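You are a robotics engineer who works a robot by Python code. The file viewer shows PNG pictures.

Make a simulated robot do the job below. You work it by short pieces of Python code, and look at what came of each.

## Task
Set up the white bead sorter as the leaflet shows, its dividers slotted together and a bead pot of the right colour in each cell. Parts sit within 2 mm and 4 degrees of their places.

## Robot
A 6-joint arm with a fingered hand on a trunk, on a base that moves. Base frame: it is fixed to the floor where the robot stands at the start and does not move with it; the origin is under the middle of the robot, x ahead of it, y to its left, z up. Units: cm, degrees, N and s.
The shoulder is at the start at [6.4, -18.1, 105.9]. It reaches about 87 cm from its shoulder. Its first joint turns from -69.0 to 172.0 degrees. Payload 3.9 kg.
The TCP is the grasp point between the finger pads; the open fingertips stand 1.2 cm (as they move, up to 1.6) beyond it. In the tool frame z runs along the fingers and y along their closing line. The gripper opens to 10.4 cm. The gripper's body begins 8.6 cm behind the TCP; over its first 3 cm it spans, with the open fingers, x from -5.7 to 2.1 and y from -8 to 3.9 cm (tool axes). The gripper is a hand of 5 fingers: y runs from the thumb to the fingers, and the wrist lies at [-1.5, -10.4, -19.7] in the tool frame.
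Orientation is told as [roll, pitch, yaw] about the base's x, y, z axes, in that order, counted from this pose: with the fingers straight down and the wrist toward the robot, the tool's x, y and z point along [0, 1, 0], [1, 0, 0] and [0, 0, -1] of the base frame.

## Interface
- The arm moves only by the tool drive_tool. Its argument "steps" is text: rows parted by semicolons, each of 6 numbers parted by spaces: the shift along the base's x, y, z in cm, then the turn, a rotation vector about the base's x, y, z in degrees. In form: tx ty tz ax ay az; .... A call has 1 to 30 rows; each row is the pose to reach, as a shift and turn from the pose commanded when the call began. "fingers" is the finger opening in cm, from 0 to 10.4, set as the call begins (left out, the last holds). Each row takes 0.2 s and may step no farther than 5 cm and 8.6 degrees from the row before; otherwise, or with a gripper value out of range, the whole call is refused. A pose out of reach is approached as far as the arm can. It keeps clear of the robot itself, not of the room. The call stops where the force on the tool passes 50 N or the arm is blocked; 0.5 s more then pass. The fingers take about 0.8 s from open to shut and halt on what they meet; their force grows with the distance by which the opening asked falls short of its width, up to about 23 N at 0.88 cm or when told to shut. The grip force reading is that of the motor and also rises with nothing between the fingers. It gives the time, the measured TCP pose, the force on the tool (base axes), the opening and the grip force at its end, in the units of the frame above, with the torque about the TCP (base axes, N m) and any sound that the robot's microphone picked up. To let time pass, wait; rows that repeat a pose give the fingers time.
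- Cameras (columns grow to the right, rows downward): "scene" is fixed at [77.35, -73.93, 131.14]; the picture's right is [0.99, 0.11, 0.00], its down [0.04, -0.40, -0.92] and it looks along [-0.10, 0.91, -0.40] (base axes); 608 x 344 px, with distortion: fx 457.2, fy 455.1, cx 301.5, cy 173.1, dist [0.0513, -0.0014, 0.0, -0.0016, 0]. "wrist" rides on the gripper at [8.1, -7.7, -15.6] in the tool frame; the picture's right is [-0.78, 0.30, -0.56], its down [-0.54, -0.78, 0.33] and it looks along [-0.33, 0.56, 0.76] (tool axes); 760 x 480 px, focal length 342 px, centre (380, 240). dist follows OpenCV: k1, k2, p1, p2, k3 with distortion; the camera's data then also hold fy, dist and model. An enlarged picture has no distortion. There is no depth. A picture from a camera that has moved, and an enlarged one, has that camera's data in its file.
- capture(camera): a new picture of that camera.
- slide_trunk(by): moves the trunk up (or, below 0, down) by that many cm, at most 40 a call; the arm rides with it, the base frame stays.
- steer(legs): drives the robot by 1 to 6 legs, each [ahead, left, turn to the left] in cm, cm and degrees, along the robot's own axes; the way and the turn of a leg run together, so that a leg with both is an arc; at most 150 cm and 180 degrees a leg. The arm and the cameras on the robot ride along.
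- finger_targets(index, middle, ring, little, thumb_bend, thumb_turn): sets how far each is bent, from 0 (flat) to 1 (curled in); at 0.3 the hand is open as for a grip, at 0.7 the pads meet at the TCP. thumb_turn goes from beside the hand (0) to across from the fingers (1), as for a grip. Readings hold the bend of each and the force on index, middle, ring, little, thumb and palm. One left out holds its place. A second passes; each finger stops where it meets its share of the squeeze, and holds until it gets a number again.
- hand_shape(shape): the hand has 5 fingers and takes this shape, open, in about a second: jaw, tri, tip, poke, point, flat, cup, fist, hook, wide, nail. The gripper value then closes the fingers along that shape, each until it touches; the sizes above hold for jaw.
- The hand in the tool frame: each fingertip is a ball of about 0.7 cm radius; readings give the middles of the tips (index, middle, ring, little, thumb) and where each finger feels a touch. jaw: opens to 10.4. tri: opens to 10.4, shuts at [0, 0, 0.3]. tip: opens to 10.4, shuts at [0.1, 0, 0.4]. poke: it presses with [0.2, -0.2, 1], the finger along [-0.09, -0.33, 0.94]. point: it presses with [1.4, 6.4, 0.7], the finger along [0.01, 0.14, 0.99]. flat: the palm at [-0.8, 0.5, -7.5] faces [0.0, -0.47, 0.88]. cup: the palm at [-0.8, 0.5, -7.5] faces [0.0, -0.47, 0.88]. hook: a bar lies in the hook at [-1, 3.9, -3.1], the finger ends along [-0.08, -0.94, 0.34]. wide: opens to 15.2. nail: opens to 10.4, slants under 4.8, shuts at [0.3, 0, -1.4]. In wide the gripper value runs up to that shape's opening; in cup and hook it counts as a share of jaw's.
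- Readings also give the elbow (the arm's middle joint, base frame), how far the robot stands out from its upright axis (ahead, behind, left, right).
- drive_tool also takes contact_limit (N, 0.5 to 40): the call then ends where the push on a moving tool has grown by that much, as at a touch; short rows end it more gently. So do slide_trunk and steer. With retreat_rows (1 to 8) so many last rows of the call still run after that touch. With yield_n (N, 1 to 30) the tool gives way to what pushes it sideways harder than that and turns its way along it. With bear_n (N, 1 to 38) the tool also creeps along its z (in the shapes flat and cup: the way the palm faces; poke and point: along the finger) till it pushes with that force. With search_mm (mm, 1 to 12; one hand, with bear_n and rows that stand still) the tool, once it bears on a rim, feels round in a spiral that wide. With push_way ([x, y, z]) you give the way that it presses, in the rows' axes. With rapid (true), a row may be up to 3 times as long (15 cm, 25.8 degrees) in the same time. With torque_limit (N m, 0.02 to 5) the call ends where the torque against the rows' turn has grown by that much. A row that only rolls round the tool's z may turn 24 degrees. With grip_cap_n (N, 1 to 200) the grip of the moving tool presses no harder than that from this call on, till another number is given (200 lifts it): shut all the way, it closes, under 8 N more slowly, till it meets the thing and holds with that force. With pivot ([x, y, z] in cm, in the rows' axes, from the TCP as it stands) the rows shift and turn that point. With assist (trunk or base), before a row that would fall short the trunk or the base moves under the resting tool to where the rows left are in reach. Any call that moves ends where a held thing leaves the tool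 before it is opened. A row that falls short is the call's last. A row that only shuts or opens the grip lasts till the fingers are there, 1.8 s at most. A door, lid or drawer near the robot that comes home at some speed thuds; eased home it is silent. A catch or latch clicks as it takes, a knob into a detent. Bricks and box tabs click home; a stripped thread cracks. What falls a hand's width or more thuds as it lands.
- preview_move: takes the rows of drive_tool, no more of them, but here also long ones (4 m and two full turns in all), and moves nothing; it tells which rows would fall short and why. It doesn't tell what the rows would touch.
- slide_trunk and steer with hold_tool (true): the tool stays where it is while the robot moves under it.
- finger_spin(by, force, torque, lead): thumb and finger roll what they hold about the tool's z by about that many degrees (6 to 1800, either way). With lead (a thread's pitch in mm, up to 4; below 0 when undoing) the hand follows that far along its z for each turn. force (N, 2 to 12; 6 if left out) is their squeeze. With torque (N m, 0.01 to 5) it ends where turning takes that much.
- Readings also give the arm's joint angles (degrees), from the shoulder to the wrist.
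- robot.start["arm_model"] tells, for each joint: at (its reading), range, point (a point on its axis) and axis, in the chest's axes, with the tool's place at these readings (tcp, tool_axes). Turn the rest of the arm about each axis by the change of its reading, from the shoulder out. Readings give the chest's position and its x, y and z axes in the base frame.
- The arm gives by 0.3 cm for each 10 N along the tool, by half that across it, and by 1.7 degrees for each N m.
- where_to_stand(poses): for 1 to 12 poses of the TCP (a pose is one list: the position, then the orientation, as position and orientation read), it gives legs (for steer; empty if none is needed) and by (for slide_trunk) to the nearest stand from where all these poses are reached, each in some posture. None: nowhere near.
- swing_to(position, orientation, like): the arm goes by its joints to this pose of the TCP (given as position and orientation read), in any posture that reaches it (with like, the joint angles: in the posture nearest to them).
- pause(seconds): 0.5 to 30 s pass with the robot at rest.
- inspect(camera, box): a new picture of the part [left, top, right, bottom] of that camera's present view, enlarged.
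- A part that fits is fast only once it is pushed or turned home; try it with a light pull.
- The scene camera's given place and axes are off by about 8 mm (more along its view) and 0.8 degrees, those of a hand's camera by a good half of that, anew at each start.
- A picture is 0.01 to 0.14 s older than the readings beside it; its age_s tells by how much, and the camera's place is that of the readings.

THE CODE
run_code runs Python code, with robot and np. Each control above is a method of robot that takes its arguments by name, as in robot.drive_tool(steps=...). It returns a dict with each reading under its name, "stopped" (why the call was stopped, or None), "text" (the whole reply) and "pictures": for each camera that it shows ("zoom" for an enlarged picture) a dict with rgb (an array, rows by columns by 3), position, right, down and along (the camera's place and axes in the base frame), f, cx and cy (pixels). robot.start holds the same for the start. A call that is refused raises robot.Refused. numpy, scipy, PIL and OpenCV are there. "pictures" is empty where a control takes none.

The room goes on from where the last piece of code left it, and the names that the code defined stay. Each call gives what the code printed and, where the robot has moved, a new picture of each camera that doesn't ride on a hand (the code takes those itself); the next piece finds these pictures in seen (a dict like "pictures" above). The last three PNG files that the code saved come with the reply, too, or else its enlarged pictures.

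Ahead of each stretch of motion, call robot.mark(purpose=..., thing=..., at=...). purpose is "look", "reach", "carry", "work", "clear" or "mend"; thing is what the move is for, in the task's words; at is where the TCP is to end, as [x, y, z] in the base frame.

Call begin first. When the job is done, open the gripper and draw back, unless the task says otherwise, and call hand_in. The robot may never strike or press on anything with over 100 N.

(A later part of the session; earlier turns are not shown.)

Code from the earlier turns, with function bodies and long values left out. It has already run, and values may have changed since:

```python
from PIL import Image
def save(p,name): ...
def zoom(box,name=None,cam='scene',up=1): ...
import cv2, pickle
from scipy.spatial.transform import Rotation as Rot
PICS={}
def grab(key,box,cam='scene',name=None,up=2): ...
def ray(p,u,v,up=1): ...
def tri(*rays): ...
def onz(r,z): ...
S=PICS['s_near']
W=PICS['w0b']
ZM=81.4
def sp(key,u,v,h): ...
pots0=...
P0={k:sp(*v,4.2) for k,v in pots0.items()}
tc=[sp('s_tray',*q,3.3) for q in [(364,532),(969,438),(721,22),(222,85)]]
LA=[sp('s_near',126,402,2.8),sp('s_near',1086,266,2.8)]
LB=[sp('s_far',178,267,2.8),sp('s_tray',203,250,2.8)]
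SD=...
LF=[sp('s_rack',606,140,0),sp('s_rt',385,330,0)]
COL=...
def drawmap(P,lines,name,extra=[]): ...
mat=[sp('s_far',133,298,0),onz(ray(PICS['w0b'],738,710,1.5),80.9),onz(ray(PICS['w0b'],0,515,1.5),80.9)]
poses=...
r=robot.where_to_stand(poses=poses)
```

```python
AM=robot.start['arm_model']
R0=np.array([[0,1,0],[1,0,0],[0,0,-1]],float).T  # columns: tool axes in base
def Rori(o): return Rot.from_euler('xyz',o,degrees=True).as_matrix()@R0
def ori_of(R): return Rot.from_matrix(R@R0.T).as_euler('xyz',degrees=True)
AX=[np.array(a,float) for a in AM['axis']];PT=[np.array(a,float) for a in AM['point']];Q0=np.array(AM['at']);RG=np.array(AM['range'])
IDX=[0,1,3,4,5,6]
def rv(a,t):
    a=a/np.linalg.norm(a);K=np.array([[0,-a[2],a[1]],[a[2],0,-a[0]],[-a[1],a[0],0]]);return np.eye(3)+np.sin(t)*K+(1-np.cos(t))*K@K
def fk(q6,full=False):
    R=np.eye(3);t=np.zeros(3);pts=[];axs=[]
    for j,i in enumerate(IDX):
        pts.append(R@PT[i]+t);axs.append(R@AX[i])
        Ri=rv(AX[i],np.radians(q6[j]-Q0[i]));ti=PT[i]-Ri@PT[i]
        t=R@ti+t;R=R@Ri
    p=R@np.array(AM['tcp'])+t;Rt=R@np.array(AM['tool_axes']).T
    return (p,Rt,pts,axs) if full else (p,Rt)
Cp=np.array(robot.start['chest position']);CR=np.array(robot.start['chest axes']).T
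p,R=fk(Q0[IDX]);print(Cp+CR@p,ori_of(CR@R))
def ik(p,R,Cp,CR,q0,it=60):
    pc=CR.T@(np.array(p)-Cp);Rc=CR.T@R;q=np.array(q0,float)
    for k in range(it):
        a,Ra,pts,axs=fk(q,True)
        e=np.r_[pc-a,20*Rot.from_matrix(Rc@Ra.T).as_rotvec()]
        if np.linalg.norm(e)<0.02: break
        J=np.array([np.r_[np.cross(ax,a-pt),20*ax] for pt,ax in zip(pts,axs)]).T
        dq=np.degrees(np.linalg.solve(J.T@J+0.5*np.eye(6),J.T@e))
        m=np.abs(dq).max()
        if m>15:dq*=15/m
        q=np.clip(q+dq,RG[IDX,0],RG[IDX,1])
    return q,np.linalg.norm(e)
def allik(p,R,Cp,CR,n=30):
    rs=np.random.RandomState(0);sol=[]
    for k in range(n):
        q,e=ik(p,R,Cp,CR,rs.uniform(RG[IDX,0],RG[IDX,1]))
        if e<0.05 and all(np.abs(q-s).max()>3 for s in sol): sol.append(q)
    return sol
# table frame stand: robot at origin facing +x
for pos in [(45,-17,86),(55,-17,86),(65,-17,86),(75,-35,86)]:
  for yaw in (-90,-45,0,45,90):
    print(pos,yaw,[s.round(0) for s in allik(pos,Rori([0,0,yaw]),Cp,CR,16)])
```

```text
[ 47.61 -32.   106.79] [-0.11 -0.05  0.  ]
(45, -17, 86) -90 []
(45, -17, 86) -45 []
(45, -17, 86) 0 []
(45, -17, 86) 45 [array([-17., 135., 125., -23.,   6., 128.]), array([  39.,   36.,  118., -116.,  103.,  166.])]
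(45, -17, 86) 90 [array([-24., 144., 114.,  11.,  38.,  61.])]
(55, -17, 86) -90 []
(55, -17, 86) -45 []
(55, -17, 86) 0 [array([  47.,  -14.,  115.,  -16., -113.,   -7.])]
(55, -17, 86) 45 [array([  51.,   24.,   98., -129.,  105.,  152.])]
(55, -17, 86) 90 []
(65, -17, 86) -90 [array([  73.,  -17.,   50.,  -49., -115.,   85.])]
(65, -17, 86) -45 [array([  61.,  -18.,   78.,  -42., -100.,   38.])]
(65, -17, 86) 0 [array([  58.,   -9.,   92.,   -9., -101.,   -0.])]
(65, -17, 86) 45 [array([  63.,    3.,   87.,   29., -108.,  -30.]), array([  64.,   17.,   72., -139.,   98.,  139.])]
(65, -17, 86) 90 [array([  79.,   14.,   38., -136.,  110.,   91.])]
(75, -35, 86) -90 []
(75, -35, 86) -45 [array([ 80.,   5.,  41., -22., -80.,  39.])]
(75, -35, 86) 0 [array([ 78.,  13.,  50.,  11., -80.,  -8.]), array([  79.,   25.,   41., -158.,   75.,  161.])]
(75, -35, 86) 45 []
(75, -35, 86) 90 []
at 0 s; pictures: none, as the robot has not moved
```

```python
TH=22.2
def Rz(a): return Rot.from_euler('z',a,degrees=True).as_matrix()
def T2B(u,v,z): return Rz(TH)@np.array([u,v,z],float)
def B2T(p): return Rz(-TH)@np.array(p,float)
for k,v in P0.items(): print(k,B2T(v))
print('tray',np.array([B2T(t) for t in tc]));print('LA',[B2T(t) for t in LA],'LB',[B2T(t) for t in LB]);print([B2T((s[0]+s[1])/2) for s in SD]);print([B2T(t) for t in LF])
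def chest(dz,pitch): return np.array([2.4,0,106.66+dz]),Rot.from_euler('y',pitch,degrees=True).as_matrix()
def margin(q): return np.minimum(q-RG[IDX,0],RG[IDX,1]-q).min()
import time;t=time.time()
for dz,pitch in [(12,12),(25,12),(25,0)]:
  print('dz',dz,pitch)
  c,cr=chest(dz,pitch)
  for x in (40,50,60,70,78):
    row=''
    for y in (-40,-25,-10,5):
      row+=' | '
      for yaw in (-90,-45,0,45,90):
        q,e=ik((x,y,86),Rori([0,0,yaw]),c,cr,[45,15,80,yaw*.5,-60,-yaw*.7],40)
        row+=('%3d '%margin(q)) if e<0.05 else '  . '
    print(x,row)
print(time.time()-t)
```

```text
purple1 [58.4   8.62 85.6 ]
yellow1 [64.35  7.99 85.6 ]
blue1 [69.33  6.76 85.6 ]
pink [61.92  0.91 85.6 ]
red [81.86  4.16 85.6 ]
green1 [79.49 -0.2  85.6 ]
orange1 [73.16 -6.08 85.6 ]
yellow2 [82.98 -7.62 85.6 ]
blue2 [ 76.47 -28.42  85.6 ]
orange2 [ 77.03 -32.54  85.6 ]
blue3 [ 66.77 -32.72  85.6 ]
black [ 62.14 -32.78  85.6 ]
green2 [ 71.43 -41.69  85.6 ]
green3 [ 52.91 -32.65  85.6 ]
purple2 [ 85.56 -40.61  85.6 ]
yellow3 [ 92.69 -39.01  85.6 ]
tray [[ 53.43 -27.62  84.7 ]
 [ 66.77 -27.62  84.7 ]
 [ 66.7   -6.21  84.7 ]
 [ 53.41  -6.22  84.7 ]]
LA [array([ 58.73, -36.08,  84.2 ]), array([ 78.77, -37.07,  84.2 ])] LB [array([51.85,  6.28, 84.2 ]), array([ 51.87, -13.8 ,  84.2 ])]
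[array([ 70.59, -16.93,  84.2 ]), array([ 73.27, -16.93,  84.2 ]), array([ 78.67, -16.88,  84.2 ]), array([ 81.38, -16.88,  84.2 ])]
[array([87.45,  7.1 , 81.4 ]), array([ 87.56, -35.3 ,  81.4 ])]
dz 12 12
40  |   .   9   .   .  25  |   3   5   1   6  16  |   .   .   .   .   .  |   .   .   .   .   . 
50  |   1  17  28  38   0  |   2  11  17  20   .  |   .   .   .   6   .  |   .   .   .   .   . 
60  |  12  25  33  24   .  |   8  15  24  19   1  |   .   .   0  14   2  |   .   .   .   .   2 
70  |   .  34  42   .   .  |   8  17  26  29   .  |   .   2   7  17   .  |   .   .   .   1   . 
78  |   .   .   .   .   .  |   .   .  25   .   .  |   .   .  11   .   .  |   .   .   .   .   . 
dz 25 12
40  |  13  28  28  38  21  |   7  10  18  21  16  |   .   .   .   7   2  |   .   .   .   .   . 
50  |  19  39  43  42  10  |  11  14  28  34  10  |   .   .   .  12   8  |   .   .   .   .   . 
60  |  29  36  47  38   .  |  14  16  26  35  18  |   0   .   4  15  19  |   .   .   .   .   5 
70  |   .  23  29   .   .  |   .  18  25   .   .  |   .   5   9  18   .  |   .   .   .   .   . 
78  |   .   .   .   .   .  |   .   .   .   .   .  |   .   .   .   .   .  |   .   .   .   .   . 
dz 25 0
40  |  15  30  29  39  21  |   7  10  19  23  16  |   .   .   .   8   3  |   .   .   .   .   . 
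50  |  20  40  44  43  11  |  11  14  28  35  11  |   .   .   .  12   9  |   .   .   .   .   . 
60  |  29  35  46  39   .  |  14  16  26  36  20  |   0   .   4  16  20  |   .   .   .   .   5 
70  |   .  20  25   .   .  |   .  18  25   .   .  |   .   5   9  18   .  |   .   .   .   .   . 
78  |   .   .   .   .   .  |   .   .   .   .   .  |   .   .   .   .   .  |   .   .   .   .   . 
6.065820932388306
at 0 s; pictures: none, as the robot has not moved
```

```python
def fkb(Q):
    N=len(Q);R=np.tile(np.eye(3),(N,1,1));t=np.zeros((N,3));pts=[];axs=[]
    for j,i in enumerate(IDX):
        pts.append(R@PT[i]+t);axs.append(R@AX[i])
        a=AX[i]/np.linalg.norm(AX[i]);K=np.array([[0,-a[2],a[1]],[a[2],0,-a[0]],[-a[1],a[0],0]]);th=np.radians(Q[:,j]-Q0[i])[:,None,None]
        Ri=np.eye(3)+np.sin(th)*K+(1-np.cos(th))*(K@K);ti=PT[i]-Ri@PT[i]
        t=np.einsum('nij,nj->ni',R,ti)+t;R=R@Ri
    return R@np.array(AM['tcp'])+t,R@np.array(AM['tool_axes']).T,np.stack(pts,1),np.stack(axs,1)
def ikb(Pc,Rc,Q,it=30):
    Q=Q.copy()
    for k in range(it):
        a,Ra,pts,axs=fkb(Q)
        e=np.c_[Pc-a,20*Rot.from_matrix(Rc@Ra.transpose(0,2,1)).as_rotvec()]
        J=np.concatenate([np.cross(axs,a[:,None]-pts),20*axs],2).transpose(0,2,1)
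        JT=J.transpose(0,2,1)
        dq=np.degrees(np.linalg.solve(JT@J+0.5*np.eye(6),(JT@e[...,None]))[...,0])
        dq*=np.minimum(1,15/np.abs(dq).max(1))[:,None]
        Q=np.clip(Q+dq,RG[IDX,0],RG[IDX,1])
    return Q,np.linalg.norm(e,axis=1)
PT_={k:B2T(v) for k,v in P0.items() if k!='black'}
def tasks(s90):
    T=[('LB',(51.9,-3.8,83.5),[0]),('L1',(58,-17,83.8),[0]),('L2',(62,-17,83.8),[0]),('LA',(68.7,-36.6,83.5),[s90]),('r1',(70.6,-17,83.5),[0]),('r4',(81.4,-17,83.5),[0]),
     ('s1',(60,-11,83.8),[s90]),('s4',(60,-23,83.8),[s90]),('s1h',(60,-11,90),[s90])]
    for u in (56,64):
        for v in (-9,-25): T.append(('c',(u,v,85.2),[45,-45]))
    for k,v in PT_.items(): T.append((k,(v[0],v[1],85),[-30,0,30,60]))
    return T
def evalstand(u0,v0,psi,dz,s90,branch,pitch=6,detail=False):
    T=tasks(s90);c,cr=chest(dz,pitch);c=Rz(psi)@c+[u0,v0,0];cr=Rz(psi)@cr
    Ps=[];Rs=[];Qs=[];own=[]
    for n,(k,p,ys) in enumerate(T):
        for y in ys:
            Ps.append(cr.T@(np.array(p)-c));Rs.append(cr.T@Rori([0,0,y]));yy=y-psi
            Qs.append([45,15,80,yy*.5,-60,-yy*.7] if branch==0 else ([0,130,100,60-yy*.5,-20,60] if branch==1 else [0,130,100,0,30,120-yy*.7]));own.append(n)
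    Q,e=ikb(np.array(Ps),np.array(Rs),np.array(Qs,float),25)
    m=np.minimum(Q-RG[IDX,0],RG[IDX,1]-Q).min(1);m=np.minimum(m,Q[:,2]-20);m[e>0.1]=-10-e[e>0.1]
    own=np.array(own);best=np.array([m[own==n].max() for n in range(len(T))])
    if detail:
        for n,t in enumerate(T): print(t[0],t[2],m[own==n].round(0),Q[own==n][m[own==n].argmax()].round(0))
    return best
t=time.time();res=[]
for br in (0,1):
 for s90 in (90,-90):
  for u0 in (12,18):
   for v0 in (-20,-10,0,10,20):
    for psi in (0,20,40,60):
     for dz in (5,15,25):
        b=evalstand(u0,v0,psi,dz,s90,br);res.append((np.minimum(b,15).mean(),(b<3).sum(),b[:13].min(),br,s90,u0,v0,psi,dz))
print(time.time()-t)
res.sort(reverse=True)
for r_ in res[:20]:print(np.array(r_))
print([np.array(r_) for r_ in res if r_[3]==1][:3])
```

```text
24.302579879760742
[ 13.27   1.   -19.16   0.    90.    12.   -20.    40.    25.  ]
[ 12.44   2.    10.19   0.   -90.    18.    20.     0.    25.  ]
[ 12.39   2.   -11.93   0.    90.    12.     0.    20.    25.  ]
[ 11.35   3.   -20.28   0.    90.    18.    20.     0.    25.  ]
[ 11.3    3.   -11.93   0.   -90.    12.     0.    20.    25.  ]
[ 11.24   3.   -18.7    0.    90.    18.     0.    20.    25.  ]
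[ 10.64   4.   -15.05   0.    90.    12.    10.    20.    25.  ]
[ 10.41   5.   -10.8    0.    90.    18.    10.    20.    25.  ]
[ 10.39   4.     1.59   0.   -90.    12.    20.     0.    25.  ]
[ 10.35   3.   -10.33   0.   -90.    12.    20.     0.    15.  ]
[ 10.24   4.   -11.75   0.   -90.    12.    10.    20.    25.  ]
[ 10.23   4.   -12.1    0.   -90.    18.    10.    20.    25.  ]
[ 10.23   5.   -19.44   0.    90.    12.   -10.    40.    25.  ]
[ 10.14   4.   -18.7    0.   -90.    18.     0.    20.    25.  ]
[  9.97   4.   -26.95   0.    90.    12.   -10.    20.    25.  ]
[  9.73   5.   -19.16   0.   -90.    12.   -20.    40.    25.  ]
[  9.54   3.   -18.78   0.    90.    12.    20.     0.    15.  ]
[  9.36   4.   -22.09   0.    90.    12.    20.     0.    25.  ]
[  9.31   4.   -10.72   0.   -90.    12.    10.     0.    25.  ]
[  8.91   5.   -19.85   0.    90.    12.     0.    20.    15.  ]
[array([ -2.25,  13.  , -16.04,   1.  ,  90.  ,  12.  ,   0.  ,  20.  ,  15.  ]), array([ -3.1 ,  14.  , -28.72,   1.  ,  90.  ,  12.  ,  10.  ,  20.  ,  25.  ]), array([ -3.21,  14.  , -22.2 ,   1.  , -90.  ,  18.  ,  10.  ,  20.  ,  25.  ])]
at 0 s; pictures: none, as the robot has not moved
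```

```python
res=[]
for s90 in (90,-90):
  for u0 in (12,15,18):
   for v0,psi in [(v,p) for p in (0,10,20,30,40,50) for v in range(20-p-10,20-p+11,5)]:
     for dz in (16,20,24,28):
        b=evalstand(u0,v0,psi,dz,s90,0);res.append((np.minimum(b,15).mean(),(b<3).sum(),b[:13].min(),b.min(),s90,u0,v0,psi,dz))
res.sort(reverse=True)
for r_ in res[:25]:print(np.array(r_))
print()
for r_ in [r_ for r_ in res if r_[2]>6][:15]:print(np.array(r_))
```

```text
[ 13.95   1.   -11.61 -11.61  90.    12.   -25.    50.    28.  ]
[ 13.82   1.   -12.68 -12.68  90.    12.   -15.    40.    28.  ]
[ 13.45   1.   -16.58 -16.58  90.    12.   -20.    40.    28.  ]
[ 13.44   1.   -13.7  -13.7   90.    12.   -30.    50.    28.  ]
[ 13.39   1.   -16.78 -16.78  90.    15.   -15.    40.    28.  ]
[ 13.31   2.     0.76 -12.9   90.    12.    -5.    30.    28.  ]
[ 13.16   2.     2.76  -6.91  90.    12.   -10.    40.    28.  ]
[ 13.06   2.   -13.04 -13.04  90.    15.    -5.    30.    28.  ]
[ 12.91   2.   -16.6  -16.6   90.    18.    -5.    30.    28.  ]
[ 12.82   2.   -20.68 -20.68  90.    15.   -20.    40.    28.  ]
[ 12.8    2.   -18.87 -18.87  90.    12.   -10.    30.    24.  ]
[ 12.65   2.   -15.95 -15.95  90.    15.   -25.    50.    28.  ]
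[ 12.65   2.   -19.03 -19.03  90.    15.   -10.    30.    28.  ]
[ 12.64   2.    10.8  -17.13  90.    12.     0.    30.    28.  ]
[ 12.63   3.   -10.48 -12.26  90.    12.   -20.    50.    28.  ]
[ 12.61   2.   -12.13 -12.91  90.    15.   -10.    40.    28.  ]
[ 12.58   2.     0.18 -16.1   90.    12.     0.    20.    28.  ]
[ 12.53   2.     5.7  -17.98  90.    15.     0.    30.    28.  ]
[ 12.51   2.    14.33 -21.7  -90.    18.    20.     0.    28.  ]
[ 12.47   2.   -15.3  -15.3   90.    12.   -10.    30.    28.  ]
[ 12.42   2.   -12.84 -13.4   90.    15.     0.    20.    28.  ]
[ 12.42   2.     7.45 -18.04 -90.    18.    15.    10.    28.  ]
[ 12.39   2.   -17.27 -17.27  90.    12.   -30.    50.    24.  ]
[ 12.38   2.     8.82 -20.25 -90.    18.    20.     0.    24.  ]
[ 12.37   2.     7.71 -20.62 -90.    15.    15.    10.    28.  ]

[ 12.64   2.    10.8  -17.13  90.    12.     0.    30.    28.  ]
[ 12.51   2.    14.33 -21.7  -90.    18.    20.     0.    28.  ]
[ 12.42   2.     7.45 -18.04 -90.    18.    15.    10.    28.  ]
[ 12.38   2.     8.82 -20.25 -90.    18.    20.     0.    24.  ]
[ 12.37   2.     7.71 -20.62 -90.    15.    15.    10.    28.  ]
[ 12.29   2.     6.17 -20.39 -90.    18.    20.    10.    28.  ]
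[ 12.29   2.     6.65 -17.87  90.    12.     5.    20.    20.  ]
[ 12.28   2.     9.49 -22.55 -90.    15.    20.     0.    24.  ]
[ 12.27   2.     9.44 -20.91 -90.    12.    10.    10.    28.  ]
[ 12.26   2.     9.35 -18.41 -90.    15.    10.    10.    28.  ]
[ 12.24   2.     8.48 -23.04 -90.    12.    15.    10.    28.  ]
[ 12.16   2.     7.04 -23.15 -90.    15.    20.    10.    28.  ]
[ 12.08   2.     7.26 -22.89 -90.    18.    25.     0.    24.  ]
[ 11.94   2.     7.8  -15.92 -90.    18.    10.    10.    28.  ]
[ 11.91   2.    11.3  -24.03 -90.    15.    20.     0.    28.  ]
at 0 s; pictures: none, as the robot has not moved
```

```python
for a in [(12,0,28,27,90),(18,20,0,27,-90),(14,3,22,24,90)]:
    print(a);evalstand(*a,0,detail=True)
# leaflet tilt
s0=robot.start['pictures']['scene']
for uv,v in [((410,72),7.1),((531,118),-35.3)]:
    o,d=ray(s0,*uv);o=B2T(o);d=B2T(d);print(o+d*(v-o[1])/d[1])
print(B2T(s0['position']))
```

```text
(12, 0, 28, 27, 90)
LB [0] [8.] [-22. -15. 120. -28. -57.  25.]
L1 [0] [25.] [-29.  28. 119.  -6. -56.  52.]
L2 [0] [30.] [-22.  30. 114.  -1. -57.  50.]
LA [90] [25.] [  16.   57.   45.   96.  -84. -107.]
r1 [0] [43.] [ -6.  30. 101.   7. -57.  41.]
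r4 [0] [51.] [ 16.  28.  77.  12. -54.  27.]
s1 [90] [36.] [-10.  46. 108.  74. -64. -57.]
s4 [90] [41.] [-25.  71.  98. 109. -46. -80.]
s1h [90] [27.] [-15.  61. 117.  82. -56. -48.]
c [45, -45] [19. 14.] [-26.  31. 125.  26. -53.   0.]
c [45, -45] [-13.  24.] [-30.  32. 120. -12. -81.  94.]
c [45, -45] [30. 23.] [-12.  34. 114.  35. -56.  -5.]
c [45, -45] [17. 33.] [-16.  33. 109.  -6. -82.  88.]
purple1 [-30, 0, 30, 60] [-16. -13.   5.  17.] [  2.  -6. 112.  14. -77. -34.]
yellow1 [-30, 0, 30, 60] [ 2.  6. 14. 24.] [ 10.   1. 103.  20. -75. -31.]
blue1 [-30, 0, 30, 60] [ 9. 13. 21. 30.] [ 16.   7.  95.  26. -73. -32.]
pink [-30, 0, 30, 60] [ 7. 13. 24. 31.] [ -1.  14. 113.  31. -72. -27.]
red [-30, 0, 30, 60] [21. 25. 32. 37.] [ 38.  14.  61.  37. -66. -43.]
green1 [-30, 0, 30, 60] [24. 29. 36. 43.] [ 30.  20.  73.  42. -68. -41.]
orange1 [-30, 0, 30, 60] [27. 35. 45. 49.] [ 12.  29.  92.  49. -66. -34.]
yellow2 [-30, 0, 30, 60] [33. 39. 47. 40.] [ 26.  24.  73.  29. -58. -10.]
blue2 [-30, 0, 30, 60] [52. 56. 61. 45.] [ -5.  56.  83.  66. -39. -13.]
orange2 [-30, 0, 30, 60] [57. 58. 55. 32.] [ -8.  54.  83.  34. -39.  35.]
blue3 [-30, 0, 30, 60] [34. 15. 19. 33.] [-32.  58. 103.   7. -55.  95.]
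green2 [-30, 0, 30, 60] [ 37.  29. -26.  23.] [-29.  65.  86.  19. -40.  88.]
green3 [-30, 0, 30, 60] [-15. -23. -17. -32.] [-66.  80. 117. -18. -57. 149.]
purple2 [-30, 0, 30, 60] [ 22.  15. -16. -23.] [ 28.  43.  42.  18. -44.  39.]
yellow3 [-30, 0, 30, 60] [-14. -15. -21. -23.] [ 44.  37.  26.  11. -39.  32.]
(18, 20, 0, 27, -90)
LB [0] [19.] [-23.   4. 125.   2. -59.   3.]
L1 [0] [33.] [-17.  36. 111.  23. -49.  17.]
L2 [0] [38.] [ -8.  32. 106.  25. -54.  10.]
LA [-90] [30.] [ 32.  25.  50. -15. -72.  83.]
r1 [0] [47.] [ 11.  24.  90.  24. -58.  -0.]
r4 [0] [40.] [ 34.  17.  60.  21. -53. -10.]
s1 [-90] [19.] [  8.  -4.  92. -41. -93.  87.]
s4 [-90] [23.] [  8.  16.  90. -21. -92.  89.]
s1h [-90] [13.] [  10.   -4.  102.  -42. -102.   80.]
c [45, -45] [27. 21.] [-14.  40. 117.  56. -59. -33.]
c [45, -45] [49. 35.] [-15.  64.  95.  96. -47. -58.]
c [45, -45] [40. 22.] [  4.  29. 104.  53. -71. -40.]
c [45, -45] [49. 48.] [ 10.  48.  80.  79. -66. -59.]
purple1 [-30, 0, 30, 60] [-21. -15.   7.  18.] [  0.  -5. 115.  27. -90. -56.]
yellow1 [-30, 0, 30, 60] [-16.   0.  11.  20.] [ 10.  -3. 105.  29. -89. -55.]
blue1 [-30, 0, 30, 60] [-11.   6.  16.  23.] [ 19.  -0.  94.  31. -87. -56.]
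pink [-30, 0, 30, 60] [ 5. 15. 28. 29.] [  5.  13. 109.  43. -86. -52.]
red [-30, 0, 30, 60] [10. 15. 21. 26.] [ 45.   3.  53.  35. -75. -65.]
green1 [-30, 0, 30, 60] [14. 20. 27. 31.] [ 40.   8.  61.  40. -79. -65.]
orange1 [-30, 0, 30, 60] [21. 29. 37. 32.] [ 19.  14.  90.  33. -71. -31.]
yellow2 [-30, 0, 30, 60] [ 23.  29.  35. -10.] [ 40.  12.  58.  33. -64. -41.]
blue2 [-30, 0, 30, 60] [ 44.  41.  14. -16.] [ 28.  25.  64.   9. -54.  24.]
orange2 [-30, 0, 30, 60] [ 34.  26. -13. -19.] [ 33.  28.  54.  14. -49.  19.]
blue3 [-30, 0, 30, 60] [ 62.  59.  42. -11.] [  7.  39.  82.  20. -52.  33.]
green2 [-30, 0, 30, 60] [ 29. -10. -17. -23.] [ 31.  38.  49.  30. -45.   8.]
green3 [-30, 0, 30, 60] [29. 23. 39. 47.] [ -4.  63.  73. 106. -68. -90.]
purple2 [-30, 0, 30, 60] [-17. -19. -24. -29.] [ 64.  26.   8.  15. -31.  -0.]
yellow3 [-30, 0, 30, 60] [-21. -22. -27. -31.] [ 68.  22.   5.   8. -29.   5.]
(14, 3, 22, 24, 90)
LB [0] [3.] [-23. -20. 128. -24. -60.  11.]
L1 [0] [19.] [-30.  31. 125.  -1. -58.  48.]
L2 [0] [23.] [-22.  32. 121.   3. -60.  45.]
LA [90] [27.] [  18.   57.   51.   93.  -88. -104.]
r1 [0] [37.] [ -5.  30. 107.  10. -62.  35.]
r4 [0] [49.] [ 17.  26.  83.  13. -60.  22.]
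s1 [90] [31.] [ -8.  47. 113.  75. -70. -57.]
s4 [90] [42.] [-24.  75. 102. 110. -49. -79.]
s1h [90] [23.] [-12.  63. 121.  84. -61. -48.]
c [45, -45] [13.  9.] [-26.  34. 131.  30. -57.  -1.]
c [45, -45] [-15.  18.] [-31.  35. 126.  -9. -83.  91.]
c [45, -45] [24. 18.] [-10.  34. 120.  38. -62.  -8.]
c [45, -45] [-10.  30.] [-14.  34. 114.  -5. -84.  82.]
purple1 [-30, 0, 30, 60] [-23. -20. -12.  11.] [  1. -12. 118.  12. -85. -40.]
yellow1 [-30, 0, 30, 60] [-15. -12.   8.  19.] [ 10.  -4. 109.  19. -84. -36.]
blue1 [-30, 0, 30, 60] [ 2.  7. 15. 25.] [ 17.   2. 101.  24. -81. -35.]
pink [-30, 0, 30, 60] [ 0.  7. 20. 25.] [  0.  11. 119.  31. -81. -30.]
red [-30, 0, 30, 60] [16. 20. 27. 33.] [ 37.  10.  70.  34. -74. -43.]
green1 [-30, 0, 30, 60] [19. 25. 33. 39.] [ 30.  16.  80.  39. -76. -41.]
orange1 [-30, 0, 30, 60] [23. 31. 40. 41.] [ 14.  27.  98.  49. -74. -35.]
yellow2 [-30, 0, 30, 60] [29. 36. 44. 41.] [ 27.  21.  80.  28. -65. -13.]
blue2 [-30, 0, 30, 60] [47. 51. 57. 48.] [ -1.  56.  87.  66. -45. -15.]
orange2 [-30, 0, 30, 60] [53. 56. 59. 38.] [  0.  59.  79.  76. -44. -25.]
blue3 [-30, 0, 30, 60] [ 33. -12. -11.  34.] [-27.  82.  85. 130. -37. -76.]
green2 [-30, 0, 30, 60] [37. 25. 45. 29.] [-21.  77.  73. 118. -31. -50.]
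green3 [-30, 0, 30, 60] [-15. -18. -20. -25.] [-58.  62. 122. -13. -58. 117.]
purple2 [-30, 0, 30, 60] [ 30.  24. -14. -22.] [ 29.  42.  50.  18. -50.  35.]
yellow3 [-30, 0, 30, 60] [-13. -15. -19. -26.] [ 54.  35.  20.   9. -40.  24.]
[102.43   7.1  107.73]
[102.87 -35.3  107.94]
[ 43.68 -97.68 131.14]
at 0 s; pictures: none, as the robot has not moved
```

```python
def tasks(s90):
    T=[('LB',(51.9,-3.8,83.5),[0]),('LBh',(51.9,-3.8,91),[0]),('L1',(58,-17,90),[0]),('L2',(62,-17,83.8),[0]),('LA',(68.7,-36.6,83.5),[s90]),('r1',(70.6,-17,83.5),[0]),('r4',(81.4,-17,83.5),[0]),
     ('s1',(60,-11,83.8),[s90]),('s4',(60,-23,83.8),[s90]),('s1h',(60,-11,90),[s90])]
    for u in (56,64):
        for v in (-9,-25): T.append(('c',(u,v,91),[45]))
    for k,v in PT_.items():
        if k not in('purple2','yellow3','green2'): T.append((k,(v[0],v[1],85),[0,20,45,60]))
    return T
res=[]
for u0 in (10,12,14,16,18):
   for v0 in (10,14,18,22,26):
    for psi in (-10,-5,0,5,10):
     for dz in (21,24,27):
        b=evalstand(u0,v0,psi,dz,-90,0);res.append((b.min(),np.minimum(b,20).mean(),u0,v0,psi,dz))
res.sort(reverse=True)
for r_ in res[:12]:print(np.array(r_))
evalstand(*res[0][2:],-90,0,detail=True)
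print(B2T(onz(ray(s0,170,213),0)))
for row in ['0 0 0 0 0 0']:
    print(robot.preview_move(steps='-5 5 -5 0 0 0; -10 10 -20 0 0 0')['text'])
```

```text
[11.36 18.8  12.   14.    5.   27.  ]
[ 9.93 18.25 14.   14.    5.   27.  ]
[ 9.22 18.76 14.   18.    5.   27.  ]
[ 8.75 18.79 16.   18.    0.   27.  ]
[ 8.54 18.36 10.   10.   10.   27.  ]
[ 8.11 18.5  10.   14.    5.   24.  ]
[ 7.21 18.51 14.   18.    0.   24.  ]
[ 7.18 17.17 16.   18.   -5.   27.  ]
[ 6.63 16.66 12.   14.    0.   27.  ]
[ 6.62 16.86 14.   18.   -5.   24.  ]
[ 6.62 19.04 18.   22.    0.   27.  ]
[ 6.57 18.02 12.   18.    0.   21.  ]
LB [0] [17.] [-14.  -6. 119.  -7. -62.   2.]
LBh [0] [13.] [-11.  -8. 131.  -8. -77.  -1.]
L1 [0] [25.] [-10.  34. 119.  19. -64.  23.]
L2 [0] [42.] [ -1.  24. 102.  17. -58.  12.]
LA [-90] [23.] [ 37.  23.  43. -18. -73.  88.]
r1 [0] [42.] [ 17.  19.  84.  16. -58.   4.]
r4 [0] [28.] [ 42.  14.  48.  15. -48.  -6.]
s1 [-90] [17.] [ 16.  -6.  83. -43. -95.  93.]
s4 [-90] [21.] [ 14.  11.  83. -26. -94.  92.]
s1h [-90] [11.] [  18.   -7.   92.  -45. -104.   86.]
c [45] [21.] [ -6.  36. 123.  50. -70. -21.]
c [45] [38.] [-22.  78. 106.  95. -35. -39.]
c [45] [36.] [ 12.  26. 107.  47. -79. -30.]
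c [45] [48.] [ 10.  51.  90.  76. -67. -44.]
purple1 [0, 20, 45, 60] [-16.   0.   9.  14.] [  8.  -9. 106.  21. -87. -53.]
yellow1 [0, 20, 45, 60] [ 0.  6. 14. 17.] [ 18.  -6.  94.  24. -84. -52.]
blue1 [0, 20, 45, 60] [ 6. 11. 18. 21.] [ 27.  -2.  83.  28. -81. -53.]
pink [0, 20, 45, 60] [11. 18. 26. 30.] [ 13.   7. 101.  36. -85. -50.]
red [0, 20, 45, 60] [ 15.  19.  22. -10.] [ 51.   0.  42.  27. -60. -48.]
green1 [0, 20, 45, 60] [19. 23. 28. 21.] [ 44.   5.  55.  31. -66. -48.]
orange1 [0, 20, 45, 60] [26. 31. 36. 36.] [ 29.  13.  76.  38. -73. -45.]
yellow2 [0, 20, 45, 60] [ 27.  27. -11. -13.] [ 43.   4.  50.   2. -50.   3.]
blue2 [0, 20, 45, 60] [ 36.  24. -13. -16.] [ 34.  28.  56.  32. -52. -13.]
orange2 [0, 20, 45, 60] [ 23. -11. -16. -18.] [ 42.  31.  43.  38. -49. -23.]
blue3 [0, 20, 45, 60] [ 59.  51.  32. -10.] [ 11.  42.  79.  44. -49.  -3.]
green3 [0, 20, 45, 60] [31. 33. 49. 53.] [ -6.  63.  80. 104. -62. -80.]
[ 34.39 153.33   0.  ]
would fall short: row 2 (row 2: joint 3 at its end (1 is at the shoulder); short by 16.1 cm and 0.0 degrees; another posture of the arm reaches the last pose; with assist the robot looks for a place from which the rows are in reach)
fingertips at the last pose, as now bent (base frame): [[43.4, -21.7, 86.4], [43.5, -23.4, 86.3], [43.5, -25.1, 86.7], [43.3, -26.6, 88.6], [31.7, -22.3, 86.5]]
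at 0 s; pictures: scene
```

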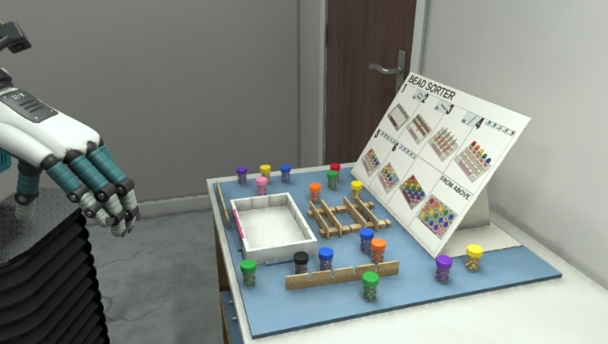

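```python
LOG=[]
def show(r):
    global last
    last=r;LOG.append({k:v for k,v in r.items() if k!='pictures'})
    print('stopped:',r['stopped'],'| t',r.get('time_s'),'pos',r['position'],'ori',r['orientation'],'T',B2T(r['position']),'yawT %.1f'%(r['orientation'][2]-TH))
    print('  F',r['ft_force'],'tq',r['torque'],'w',r['gripper_width'],'gf',r['gripper_force'],'ff',r['finger forces'],'q',r['joint angles'])
    ex={k:v for k,v in r.items() if k not in robot.start}
    if ex: print('  extra',ex)
show(robot.start);ST0=robot.start
robot.mark(purpose='reach',thing='long divider',at=[47.7,-32.3,133.4])
r=robot.slide_trunk(by=27);print(r['text']);show(r)
p=robot.capture(camera='wrist')['pictures']['wrist'];save(p,'a.png')
```

```text
stopped: None | t 0.0 pos [47.67, -32.28, 106.43] ori [0.1, 0.0, 0.0] T [ 31.94 -47.9  106.43] yawT -22.2
  F [-0.8, 0.6, -0.3] tq [-0.02, 0.0, -0.02] w 10.38 gf 0.2 ff [0.1, 0.0, 0.1, 0.0, 0.0, 0.0] q [18.0, 146.3, 0.0, 124.3, 122.2, -34.3, 33.7]
time_s: 3.8
position: [42.3, -32.48, 141.57]
orientation: [0.1, -9.8, 0.0]
ft_force: [-0.4, 0.4, 0.2]
torque: [-0.03, -0.04, -0.04]
gripper_width: 10.38
gripper_force: 0.0
shape: jaw
bend: [0.3, 0.3, 0.3, 0.3, 0.3, 0.97]
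finger forces: [0.0, 0.0, 0.1, 0.0, 0.0, 0.0]
fingertips: [[0.64, 5.83, 0.29], [-1.01, 5.9, 0.43], [-2.83, 5.83, 0.05], [-4.29, 5.72, -1.92], [0.01, -5.9, 0.2]]
joint angles: [13.6, 147.8, 0.0, 123.1, 123.3, -32.3, 33.0]
elbow: [-2.69, -35.68, 162.18]
trunk travel left (down, up): [-44.5, 1.2]
robot x, y, heading: [0.4, -0.06, -0.1]
stands out: [49.6, 28.4, 28.4, 43.6]
chest position: [-3.01, -0.45, 134.11]
chest axes: [[1.0, 0.0, -0.0005], [0.0, 1.0, 0.0031], [0.0005, -0.0031, 1.0]]
the hand was carried 5.3 cm aside
stopped: None | t 3.8 pos [42.3, -32.48, 141.57] ori [0.1, -9.8, 0.0] T [ 26.89 -46.05 141.57] yawT -22.2
  F [-0.4, 0.4, 0.2] tq [-0.03, -0.04, -0.04] w 10.38 gf 0.0 ff [0.0, 0.0, 0.1, 0.0, 0.0, 0.0] q [13.6, 147.8, 0.0, 123.1, 123.3, -32.3, 33.0]
  extra {'the hand was carried 5.3 cm aside': ''}
at 4 s; pictures: scene, a.png
```

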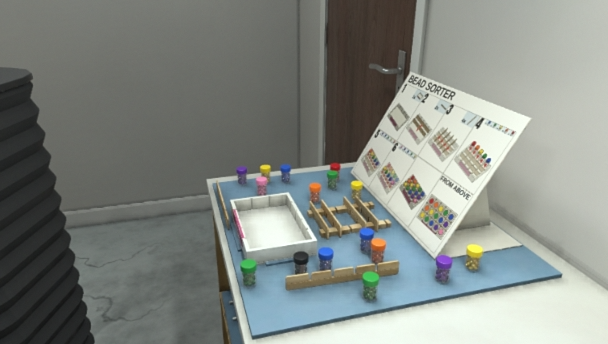

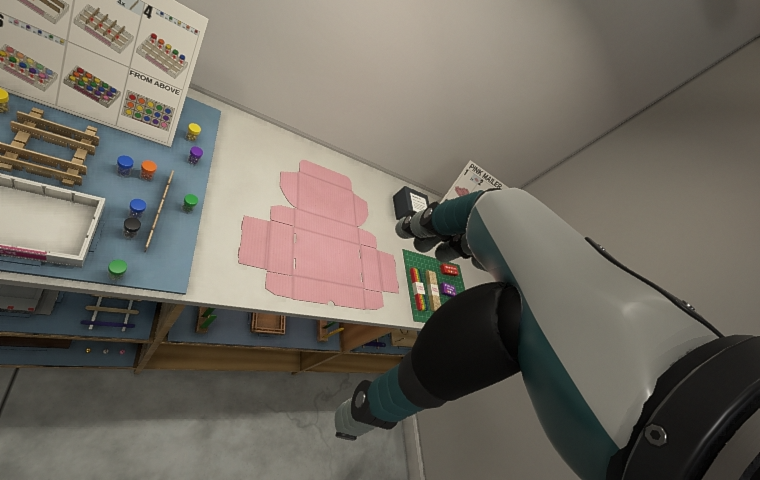

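```python
POSE={}
POSE['w0a']=POSE['w0b']=(ST0['position'],ST0['orientation'])
def wgrab(key,box,name=None,up=1.5):
    p=grab(key,box,'wrist',name,up);POSE[key]=(last['position'],last['orientation']);return p
wgrab('w1a',[0,160,200,290],'a.png');wgrab('w1b',[0,60,215,195],'b.png');wgrab('w1c',[40,30,200,150],'c.png')
def chest(dz,pitch): return np.array([-3.4,-0.4,107.1+dz]),np.eye(3)
def test_stand(u0,v0,psi,items):
    out=[]
    for k,p,yaw in items:
        pr=Rz(-psi)@(np.array(p,float)-[u0,v0,0])+[0.4,-0.06,0]
        r=robot.where_to_stand(poses=[list(map(float,pr))+[0,0,float(yaw-psi)]])
        c,cr=chest(27,0);q,e=ik(pr-[0.4,-0.06,0],Rori([0,0,yaw-psi]),c,cr,[45,15,80,yaw*.5,-60,-yaw*.7])
        el=fk(q,True)[2][2]+c
        print(k,p,yaw,r['legs'],r['by'],q.round(0),round(e,2),el)
items=[('LB',(51.9,-3.8,83.5),0),('LBh',(51.9,-3.8,91),0),('LBhh',(51.9,-3.8,96),0),('LA',(68.7,-36.6,83.5),-90),('r4',(81.4,-17,83.5),0),('s1',(60,-11,83.8),-90),('s1h',(60,-11,90),-90),('c',(56,-9,91),45),('purple1',(58.4,8.6,85),45),('purple1h',(58.4,8.6,91),45),('red',(81.9,4.2,85),45),('yellow2',(83,-7.6,85),10),('orange2',(77,-32.5,85),0)]
test_stand(18,16,4,items)
```

```text
LB (51.9, -3.8, 83.5) 0 [[0.0, 7.5, 0.0]] 0.0 [-20.  -4. 118.  -5. -60.   2.] 0.0 [ -8.28 -15.87 102.24]
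LBh (51.9, -3.8, 91) 0 [] -10.0 [-18.  -6. 130.  -6. -75.   0.] 0.02 [ -6.78 -15.03 101.95]
LBhh (51.9, -3.8, 96) 0 [] -10.0 [-14.  -7. 137.  -7. -86.  -2.] 0.02 [ -4.33 -14.33 101.57]
LA (68.7, -36.6, 83.5) -90 [] -20.0 [ 34.  22.  37. -20. -69.  88.] 0.01 [ 19.98 -30.78 110.49]
r4 (81.4, -17, 83.5) 0 [] -20.0 [ 38.  14.  43.  16. -46.  -9.] 0.0 [ 22.51 -26.25 110.75]
s1 (60, -11, 83.8) -90 [] 0.0 [ 10.  -6.  81. -42. -94.  93.] 0.01 [  8.9  -15.12 102.25]
s1h (60, -11, 90) -90 [] 0.0 [  11.   -6.   91.  -44. -102.   86.] 0.01 [  9.8  -14.75 102.54]
c (56, -9, 91) 45 [] 0.0 [-12.  36. 121.  51. -70. -24.] 0.0 [ -2.02 -37.6  107.35]
purple1 (58.4, 8.6, 85) 45 [] 0.0 [ -1. -12. 108.  13. -79. -44.] 0.0 [  2.61 -11.22 101.82]
purple1h (58.4, 8.6, 91) 45 [] 0.0 [  1. -15. 116.  10. -90. -42.] 0.0 [  4.06  -9.84 102.28]
red (81.9, 4.2, 85) 45 [[7.5, 0.0, 0.0]] -10.0 [ 46.   0.  38.  28. -58. -51.] 0.0 [ 26.5  -18.54 113.65]
yellow2 (83, -7.6, 85) 10 [] -20.0 [ 39.   6.  46.  13. -50. -14.] 0.0 [ 23.59 -21.98 110.72]
orange2 (77, -32.5, 85) 0 [] -30.0 [ 41.  30.  34.  40. -46. -29.] 0.01 [ 21.53 -34.7  114.57]
at 4 s; pictures: scene, a.png, b.png, c.png
```

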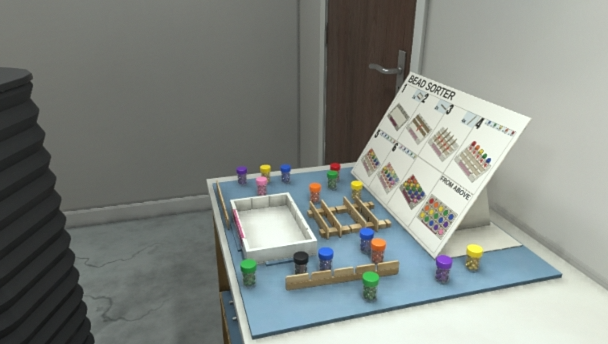

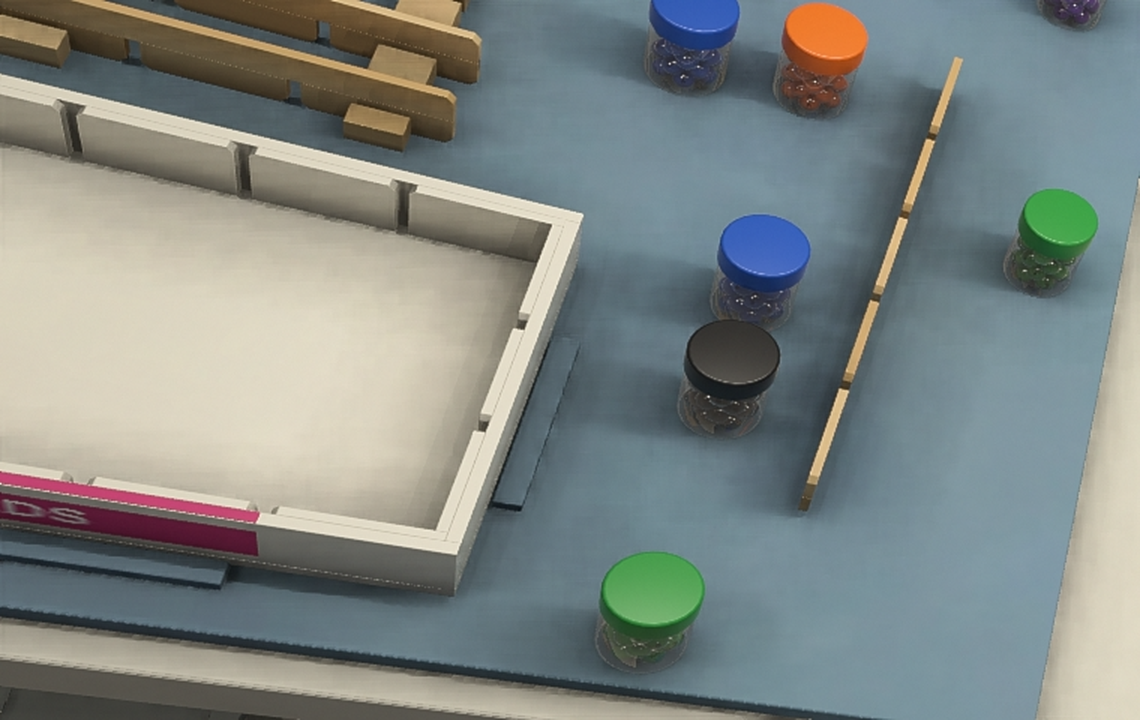

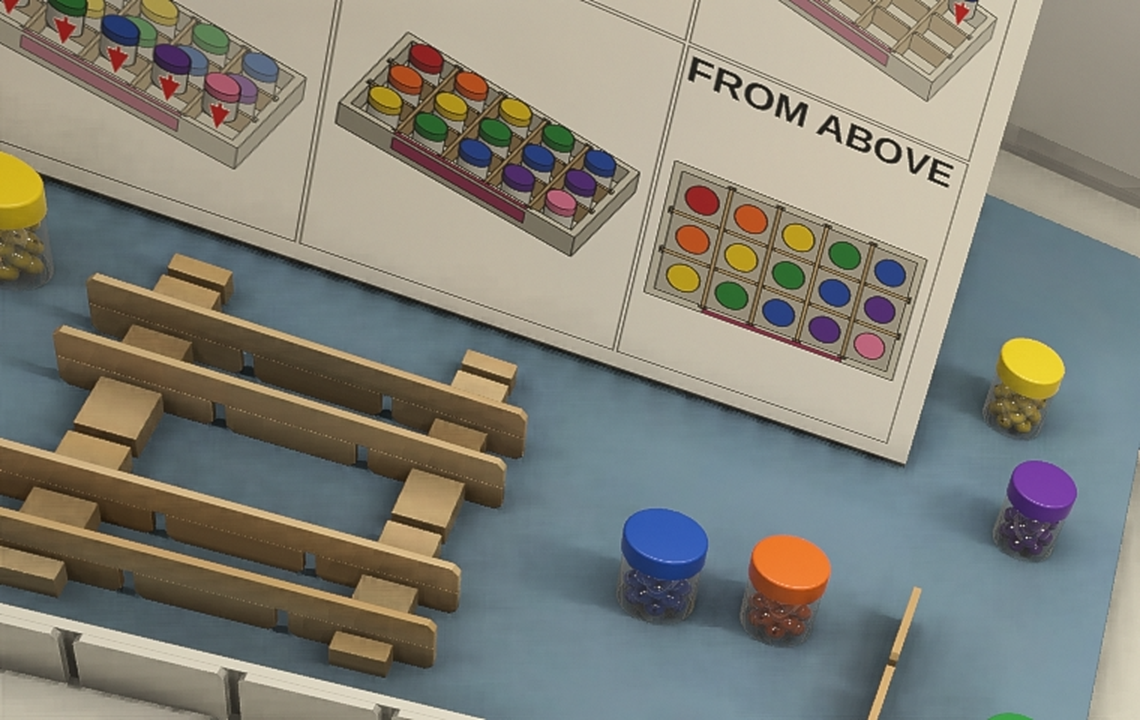

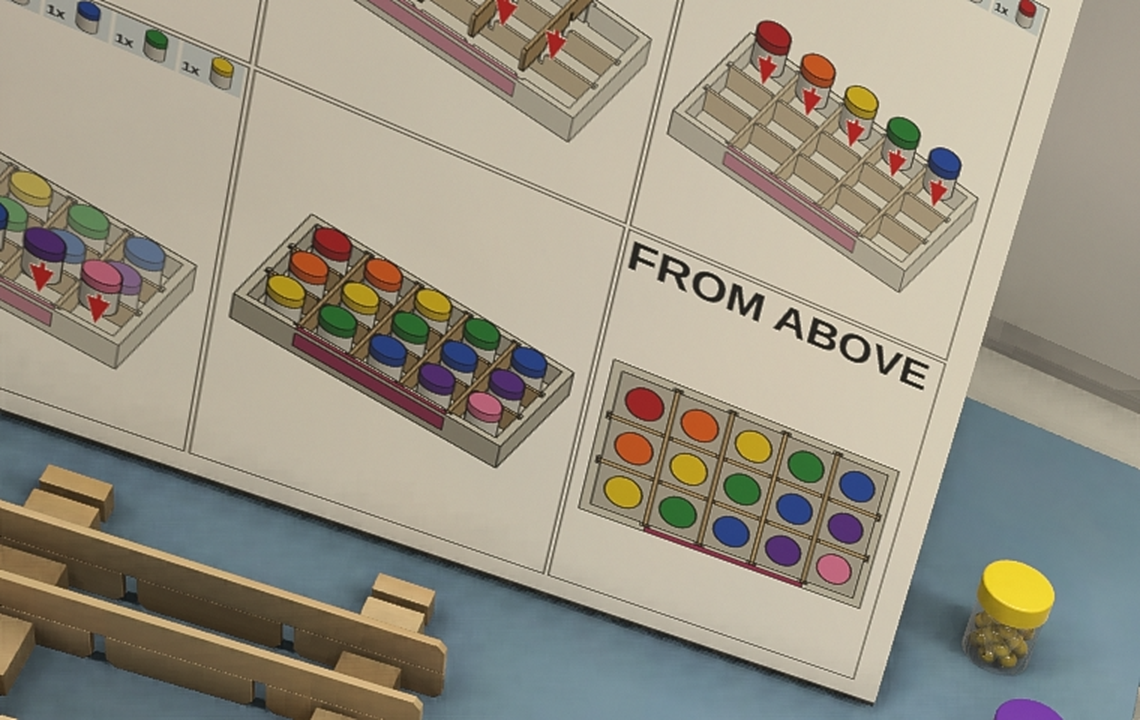

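```python
def chestnow(r=None):
    r=r or last
    return np.array(r['chest position']),np.array(r['chest axes']).T
c,cr=chestnow()
tgt=[39,-27,96]
q,e=ik(tgt,Rori([0,0,0]),c,cr,[0,15,110,0,-70,0]);print(q,e,fk(q,True)[2][2]+c)
robot.mark(purpose='reach',thing='long divider',at=tgt)
r=robot.swing_to(position=tgt,orientation=[0,0,0],like=[q[0],q[1],0,q[2],q[3],q[4],q[5]]);print(r['text']);show(r)
p=robot.capture(camera='wrist')['pictures']['wrist'];save(p,'a.png')
```

```text
[ -5.61  14.17 127.91  10.46 -84.56   8.65] 0.00017537811508139232 [  0.68 -26.46 102.04]
time_s: 10.0
position: [39.02, -26.88, 95.95]
orientation: [0.2, -0.1, 0.0]
ft_force: [0.0, -0.3, -0.4]
torque: [0.0, -0.04, -0.03]
gripper_width: 10.38
gripper_force: 0.1
shape: jaw
bend: [0.3, 0.3, 0.3, 0.3, 0.3, 0.97]
finger forces: [0.0, 0.1, 0.0, 0.0, 0.1, 0.0]
fingertips: [[0.64, 5.83, 0.29], [-1.01, 5.9, 0.43], [-2.83, 5.83, 0.05], [-4.29, 5.72, -1.92], [0.01, -5.9, 0.2]]
joint angles: [-5.9, 13.9, 0.0, 128.3, 10.3, -84.5, 8.6]
elbow: [0.61, -26.01, 102.06]
trunk travel left (down, up): [-44.5, 1.2]
robot x, y, heading: [0.4, -0.06, -0.1]
stands out: [46.6, 28.4, 28.4, 33.2]
chest position: [-2.98, -0.34, 134.33]
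chest axes: [[1.0, 0.0, -0.0006], [0.0, 1.0, 0.0024], [0.0006, -0.0024, 1.0]]
stopped: None | t 10.0 pos [39.02, -26.88, 95.95] ori [0.2, -0.1, 0.0] T [ 25.97 -39.63  95.95] yawT -22.2
  F [0.0, -0.3, -0.4] tq [0.0, -0.04, -0.03] w 10.38 gf 0.1 ff [0.0, 0.1, 0.0, 0.0, 0.1, 0.0] q [-5.9, 13.9, 0.0, 128.3, 10.3, -84.5, 8.6]
at 10 s; pictures: scene, a.png
```

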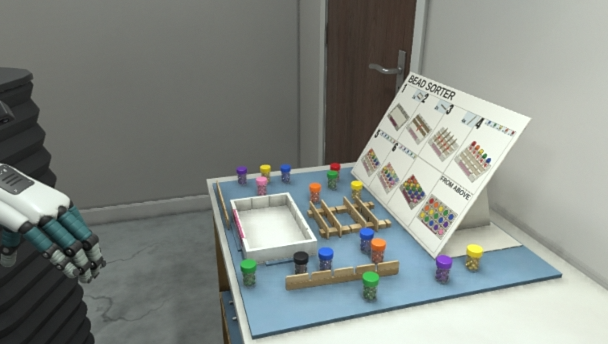

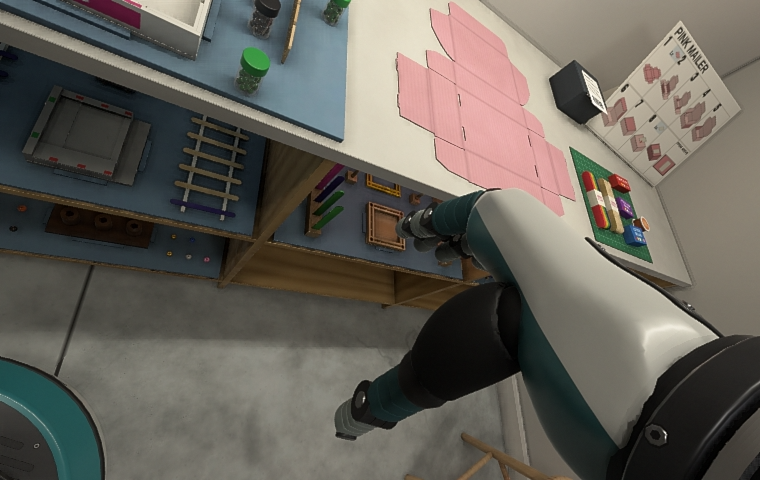

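```python
wgrab('w2a',[100,0,360,150])
def prev_stand(u0,v0,psi,items,verbose=False):
    out=[]
    for k,p,yaw in items:
        pr=Rz(-psi)@(np.array(p,float)-[u0,v0,0])+[0.4,-0.06,0]
        d=pr-np.array(tgt,float)
        rows=';'.join('%.2f %.2f %.2f 0 0 %.2f'%(*(d*f),(yaw-psi)*f) for f in (0.33,0.67,1))
        t=robot.preview_move(steps=rows)['text'].split('\n')[0]
        if 'would fall short: row' in t or verbose: out.append((k,t[:150]))
    print((u0,v0,psi));[print('   ',o) for o in out]
prev_stand(18,16,4,items,True)
prev_stand(18,20,0,items)
prev_stand(18,24,0,items)
```

```text
(18, 16, 4)
    ('LB', "would fall short: row 3 (row 3: the arm would meet the robot's body; short by 5.0 cm and 1.0 degrees; the last pose is in reach with the trunk moved b")
    ('LBh', "would fall short: row 3 (row 3: the arm would meet the robot's body; short by 3.1 cm and 1.0 degrees; another posture of the arm reaches the last pose")
    ('LBhh', "would fall short: row 3 (row 3: the arm would meet the robot's body; short by 2.6 cm and 1.0 degrees; another posture of the arm reaches the last pose")
    ('LA', 'every row is in reach')
    ('r4', 'every row is in reach')
    ('s1', "would fall short: row 1, 2, 3 (row 1: the arm would meet the robot's body; short by 0.7 cm and 5.0 degrees; another posture of the arm reaches the las")
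    ('s1h', "would fall short: row 1, 2, 3 (row 1: the arm would meet the robot's body; short by 0.4 cm and 5.0 degrees; another posture of the arm reaches the las")
    ('c', 'every row is in reach')
    ('purple1', "would fall short: row 2, 3 (row 2: the arm would meet the robot's body; short by 5.6 cm and 11.0 degrees; another posture of the arm reaches the last ")
    ('purple1h', "would fall short: row 2, 3 (row 2: the arm would meet the robot's body; short by 4.7 cm and 11.0 degrees; another posture of the arm reaches the last ")
    ('red', 'every row is in reach')
    ('yellow2', 'every row is in reach')
    ('orange2', 'every row is in reach')
(18, 20, 0)
    ('LA', 'would fall short: row 3 (row 3: the arm is stretched; short by 0.4 cm and 1.0 degrees; another posture of the arm reaches the last pose; with assist t')
    ('s1', "would fall short: row 2, 3 (row 2: the arm would meet the robot's body; short by 4.6 cm and 31.0 degrees; another posture of the arm reaches the last ")
    ('s1h', "would fall short: row 2, 3 (row 2: the arm would meet the robot's body; short by 2.8 cm and 31.0 degrees; another posture of the arm reaches the last ")
    ('purple1', "would fall short: row 2, 3 (row 2: the arm would meet the robot's body; short by 3.3 cm and 8.0 degrees; another posture of the arm reaches the last p")
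    ('purple1h', "would fall short: row 2, 3 (row 2: the arm would meet the robot's body; short by 2.9 cm and 8.0 degrees; another posture of the arm reaches the last p")
    ('orange2', 'would fall short: row 3 (row 3: the arm is stretched; short by 2.2 cm and 0.0 degrees; the last pose is in reach with the trunk moved by -15.0 cm; wit')
(18, 24, 0)
    ('LA', 'would fall short: row 3 (row 3: the arm is stretched; short by 1.9 cm and 5.0 degrees; the last pose is in reach with the trunk moved by -15.0 cm; wit')
    ('r4', 'would fall short: row 3 (row 3: the arm is stretched; short by 1.2 cm and 0.0 degrees; the last pose is in reach with the trunk moved by -15.0 cm; wit')
    ('red', 'would fall short: row 3 (row 3: the arm is stretched; short by 0.5 cm and 1.0 degrees; the last pose is in reach with the trunk moved by -10.0 cm; wit')
    ('orange2', 'would fall short: row 3 (row 3: the arm is stretched; short by 4.6 cm and 0.0 degrees; the last pose is in reach with the trunk moved by -10.0 cm; wit')
at 10 s; pictures: scene, 058_zoom.png
```

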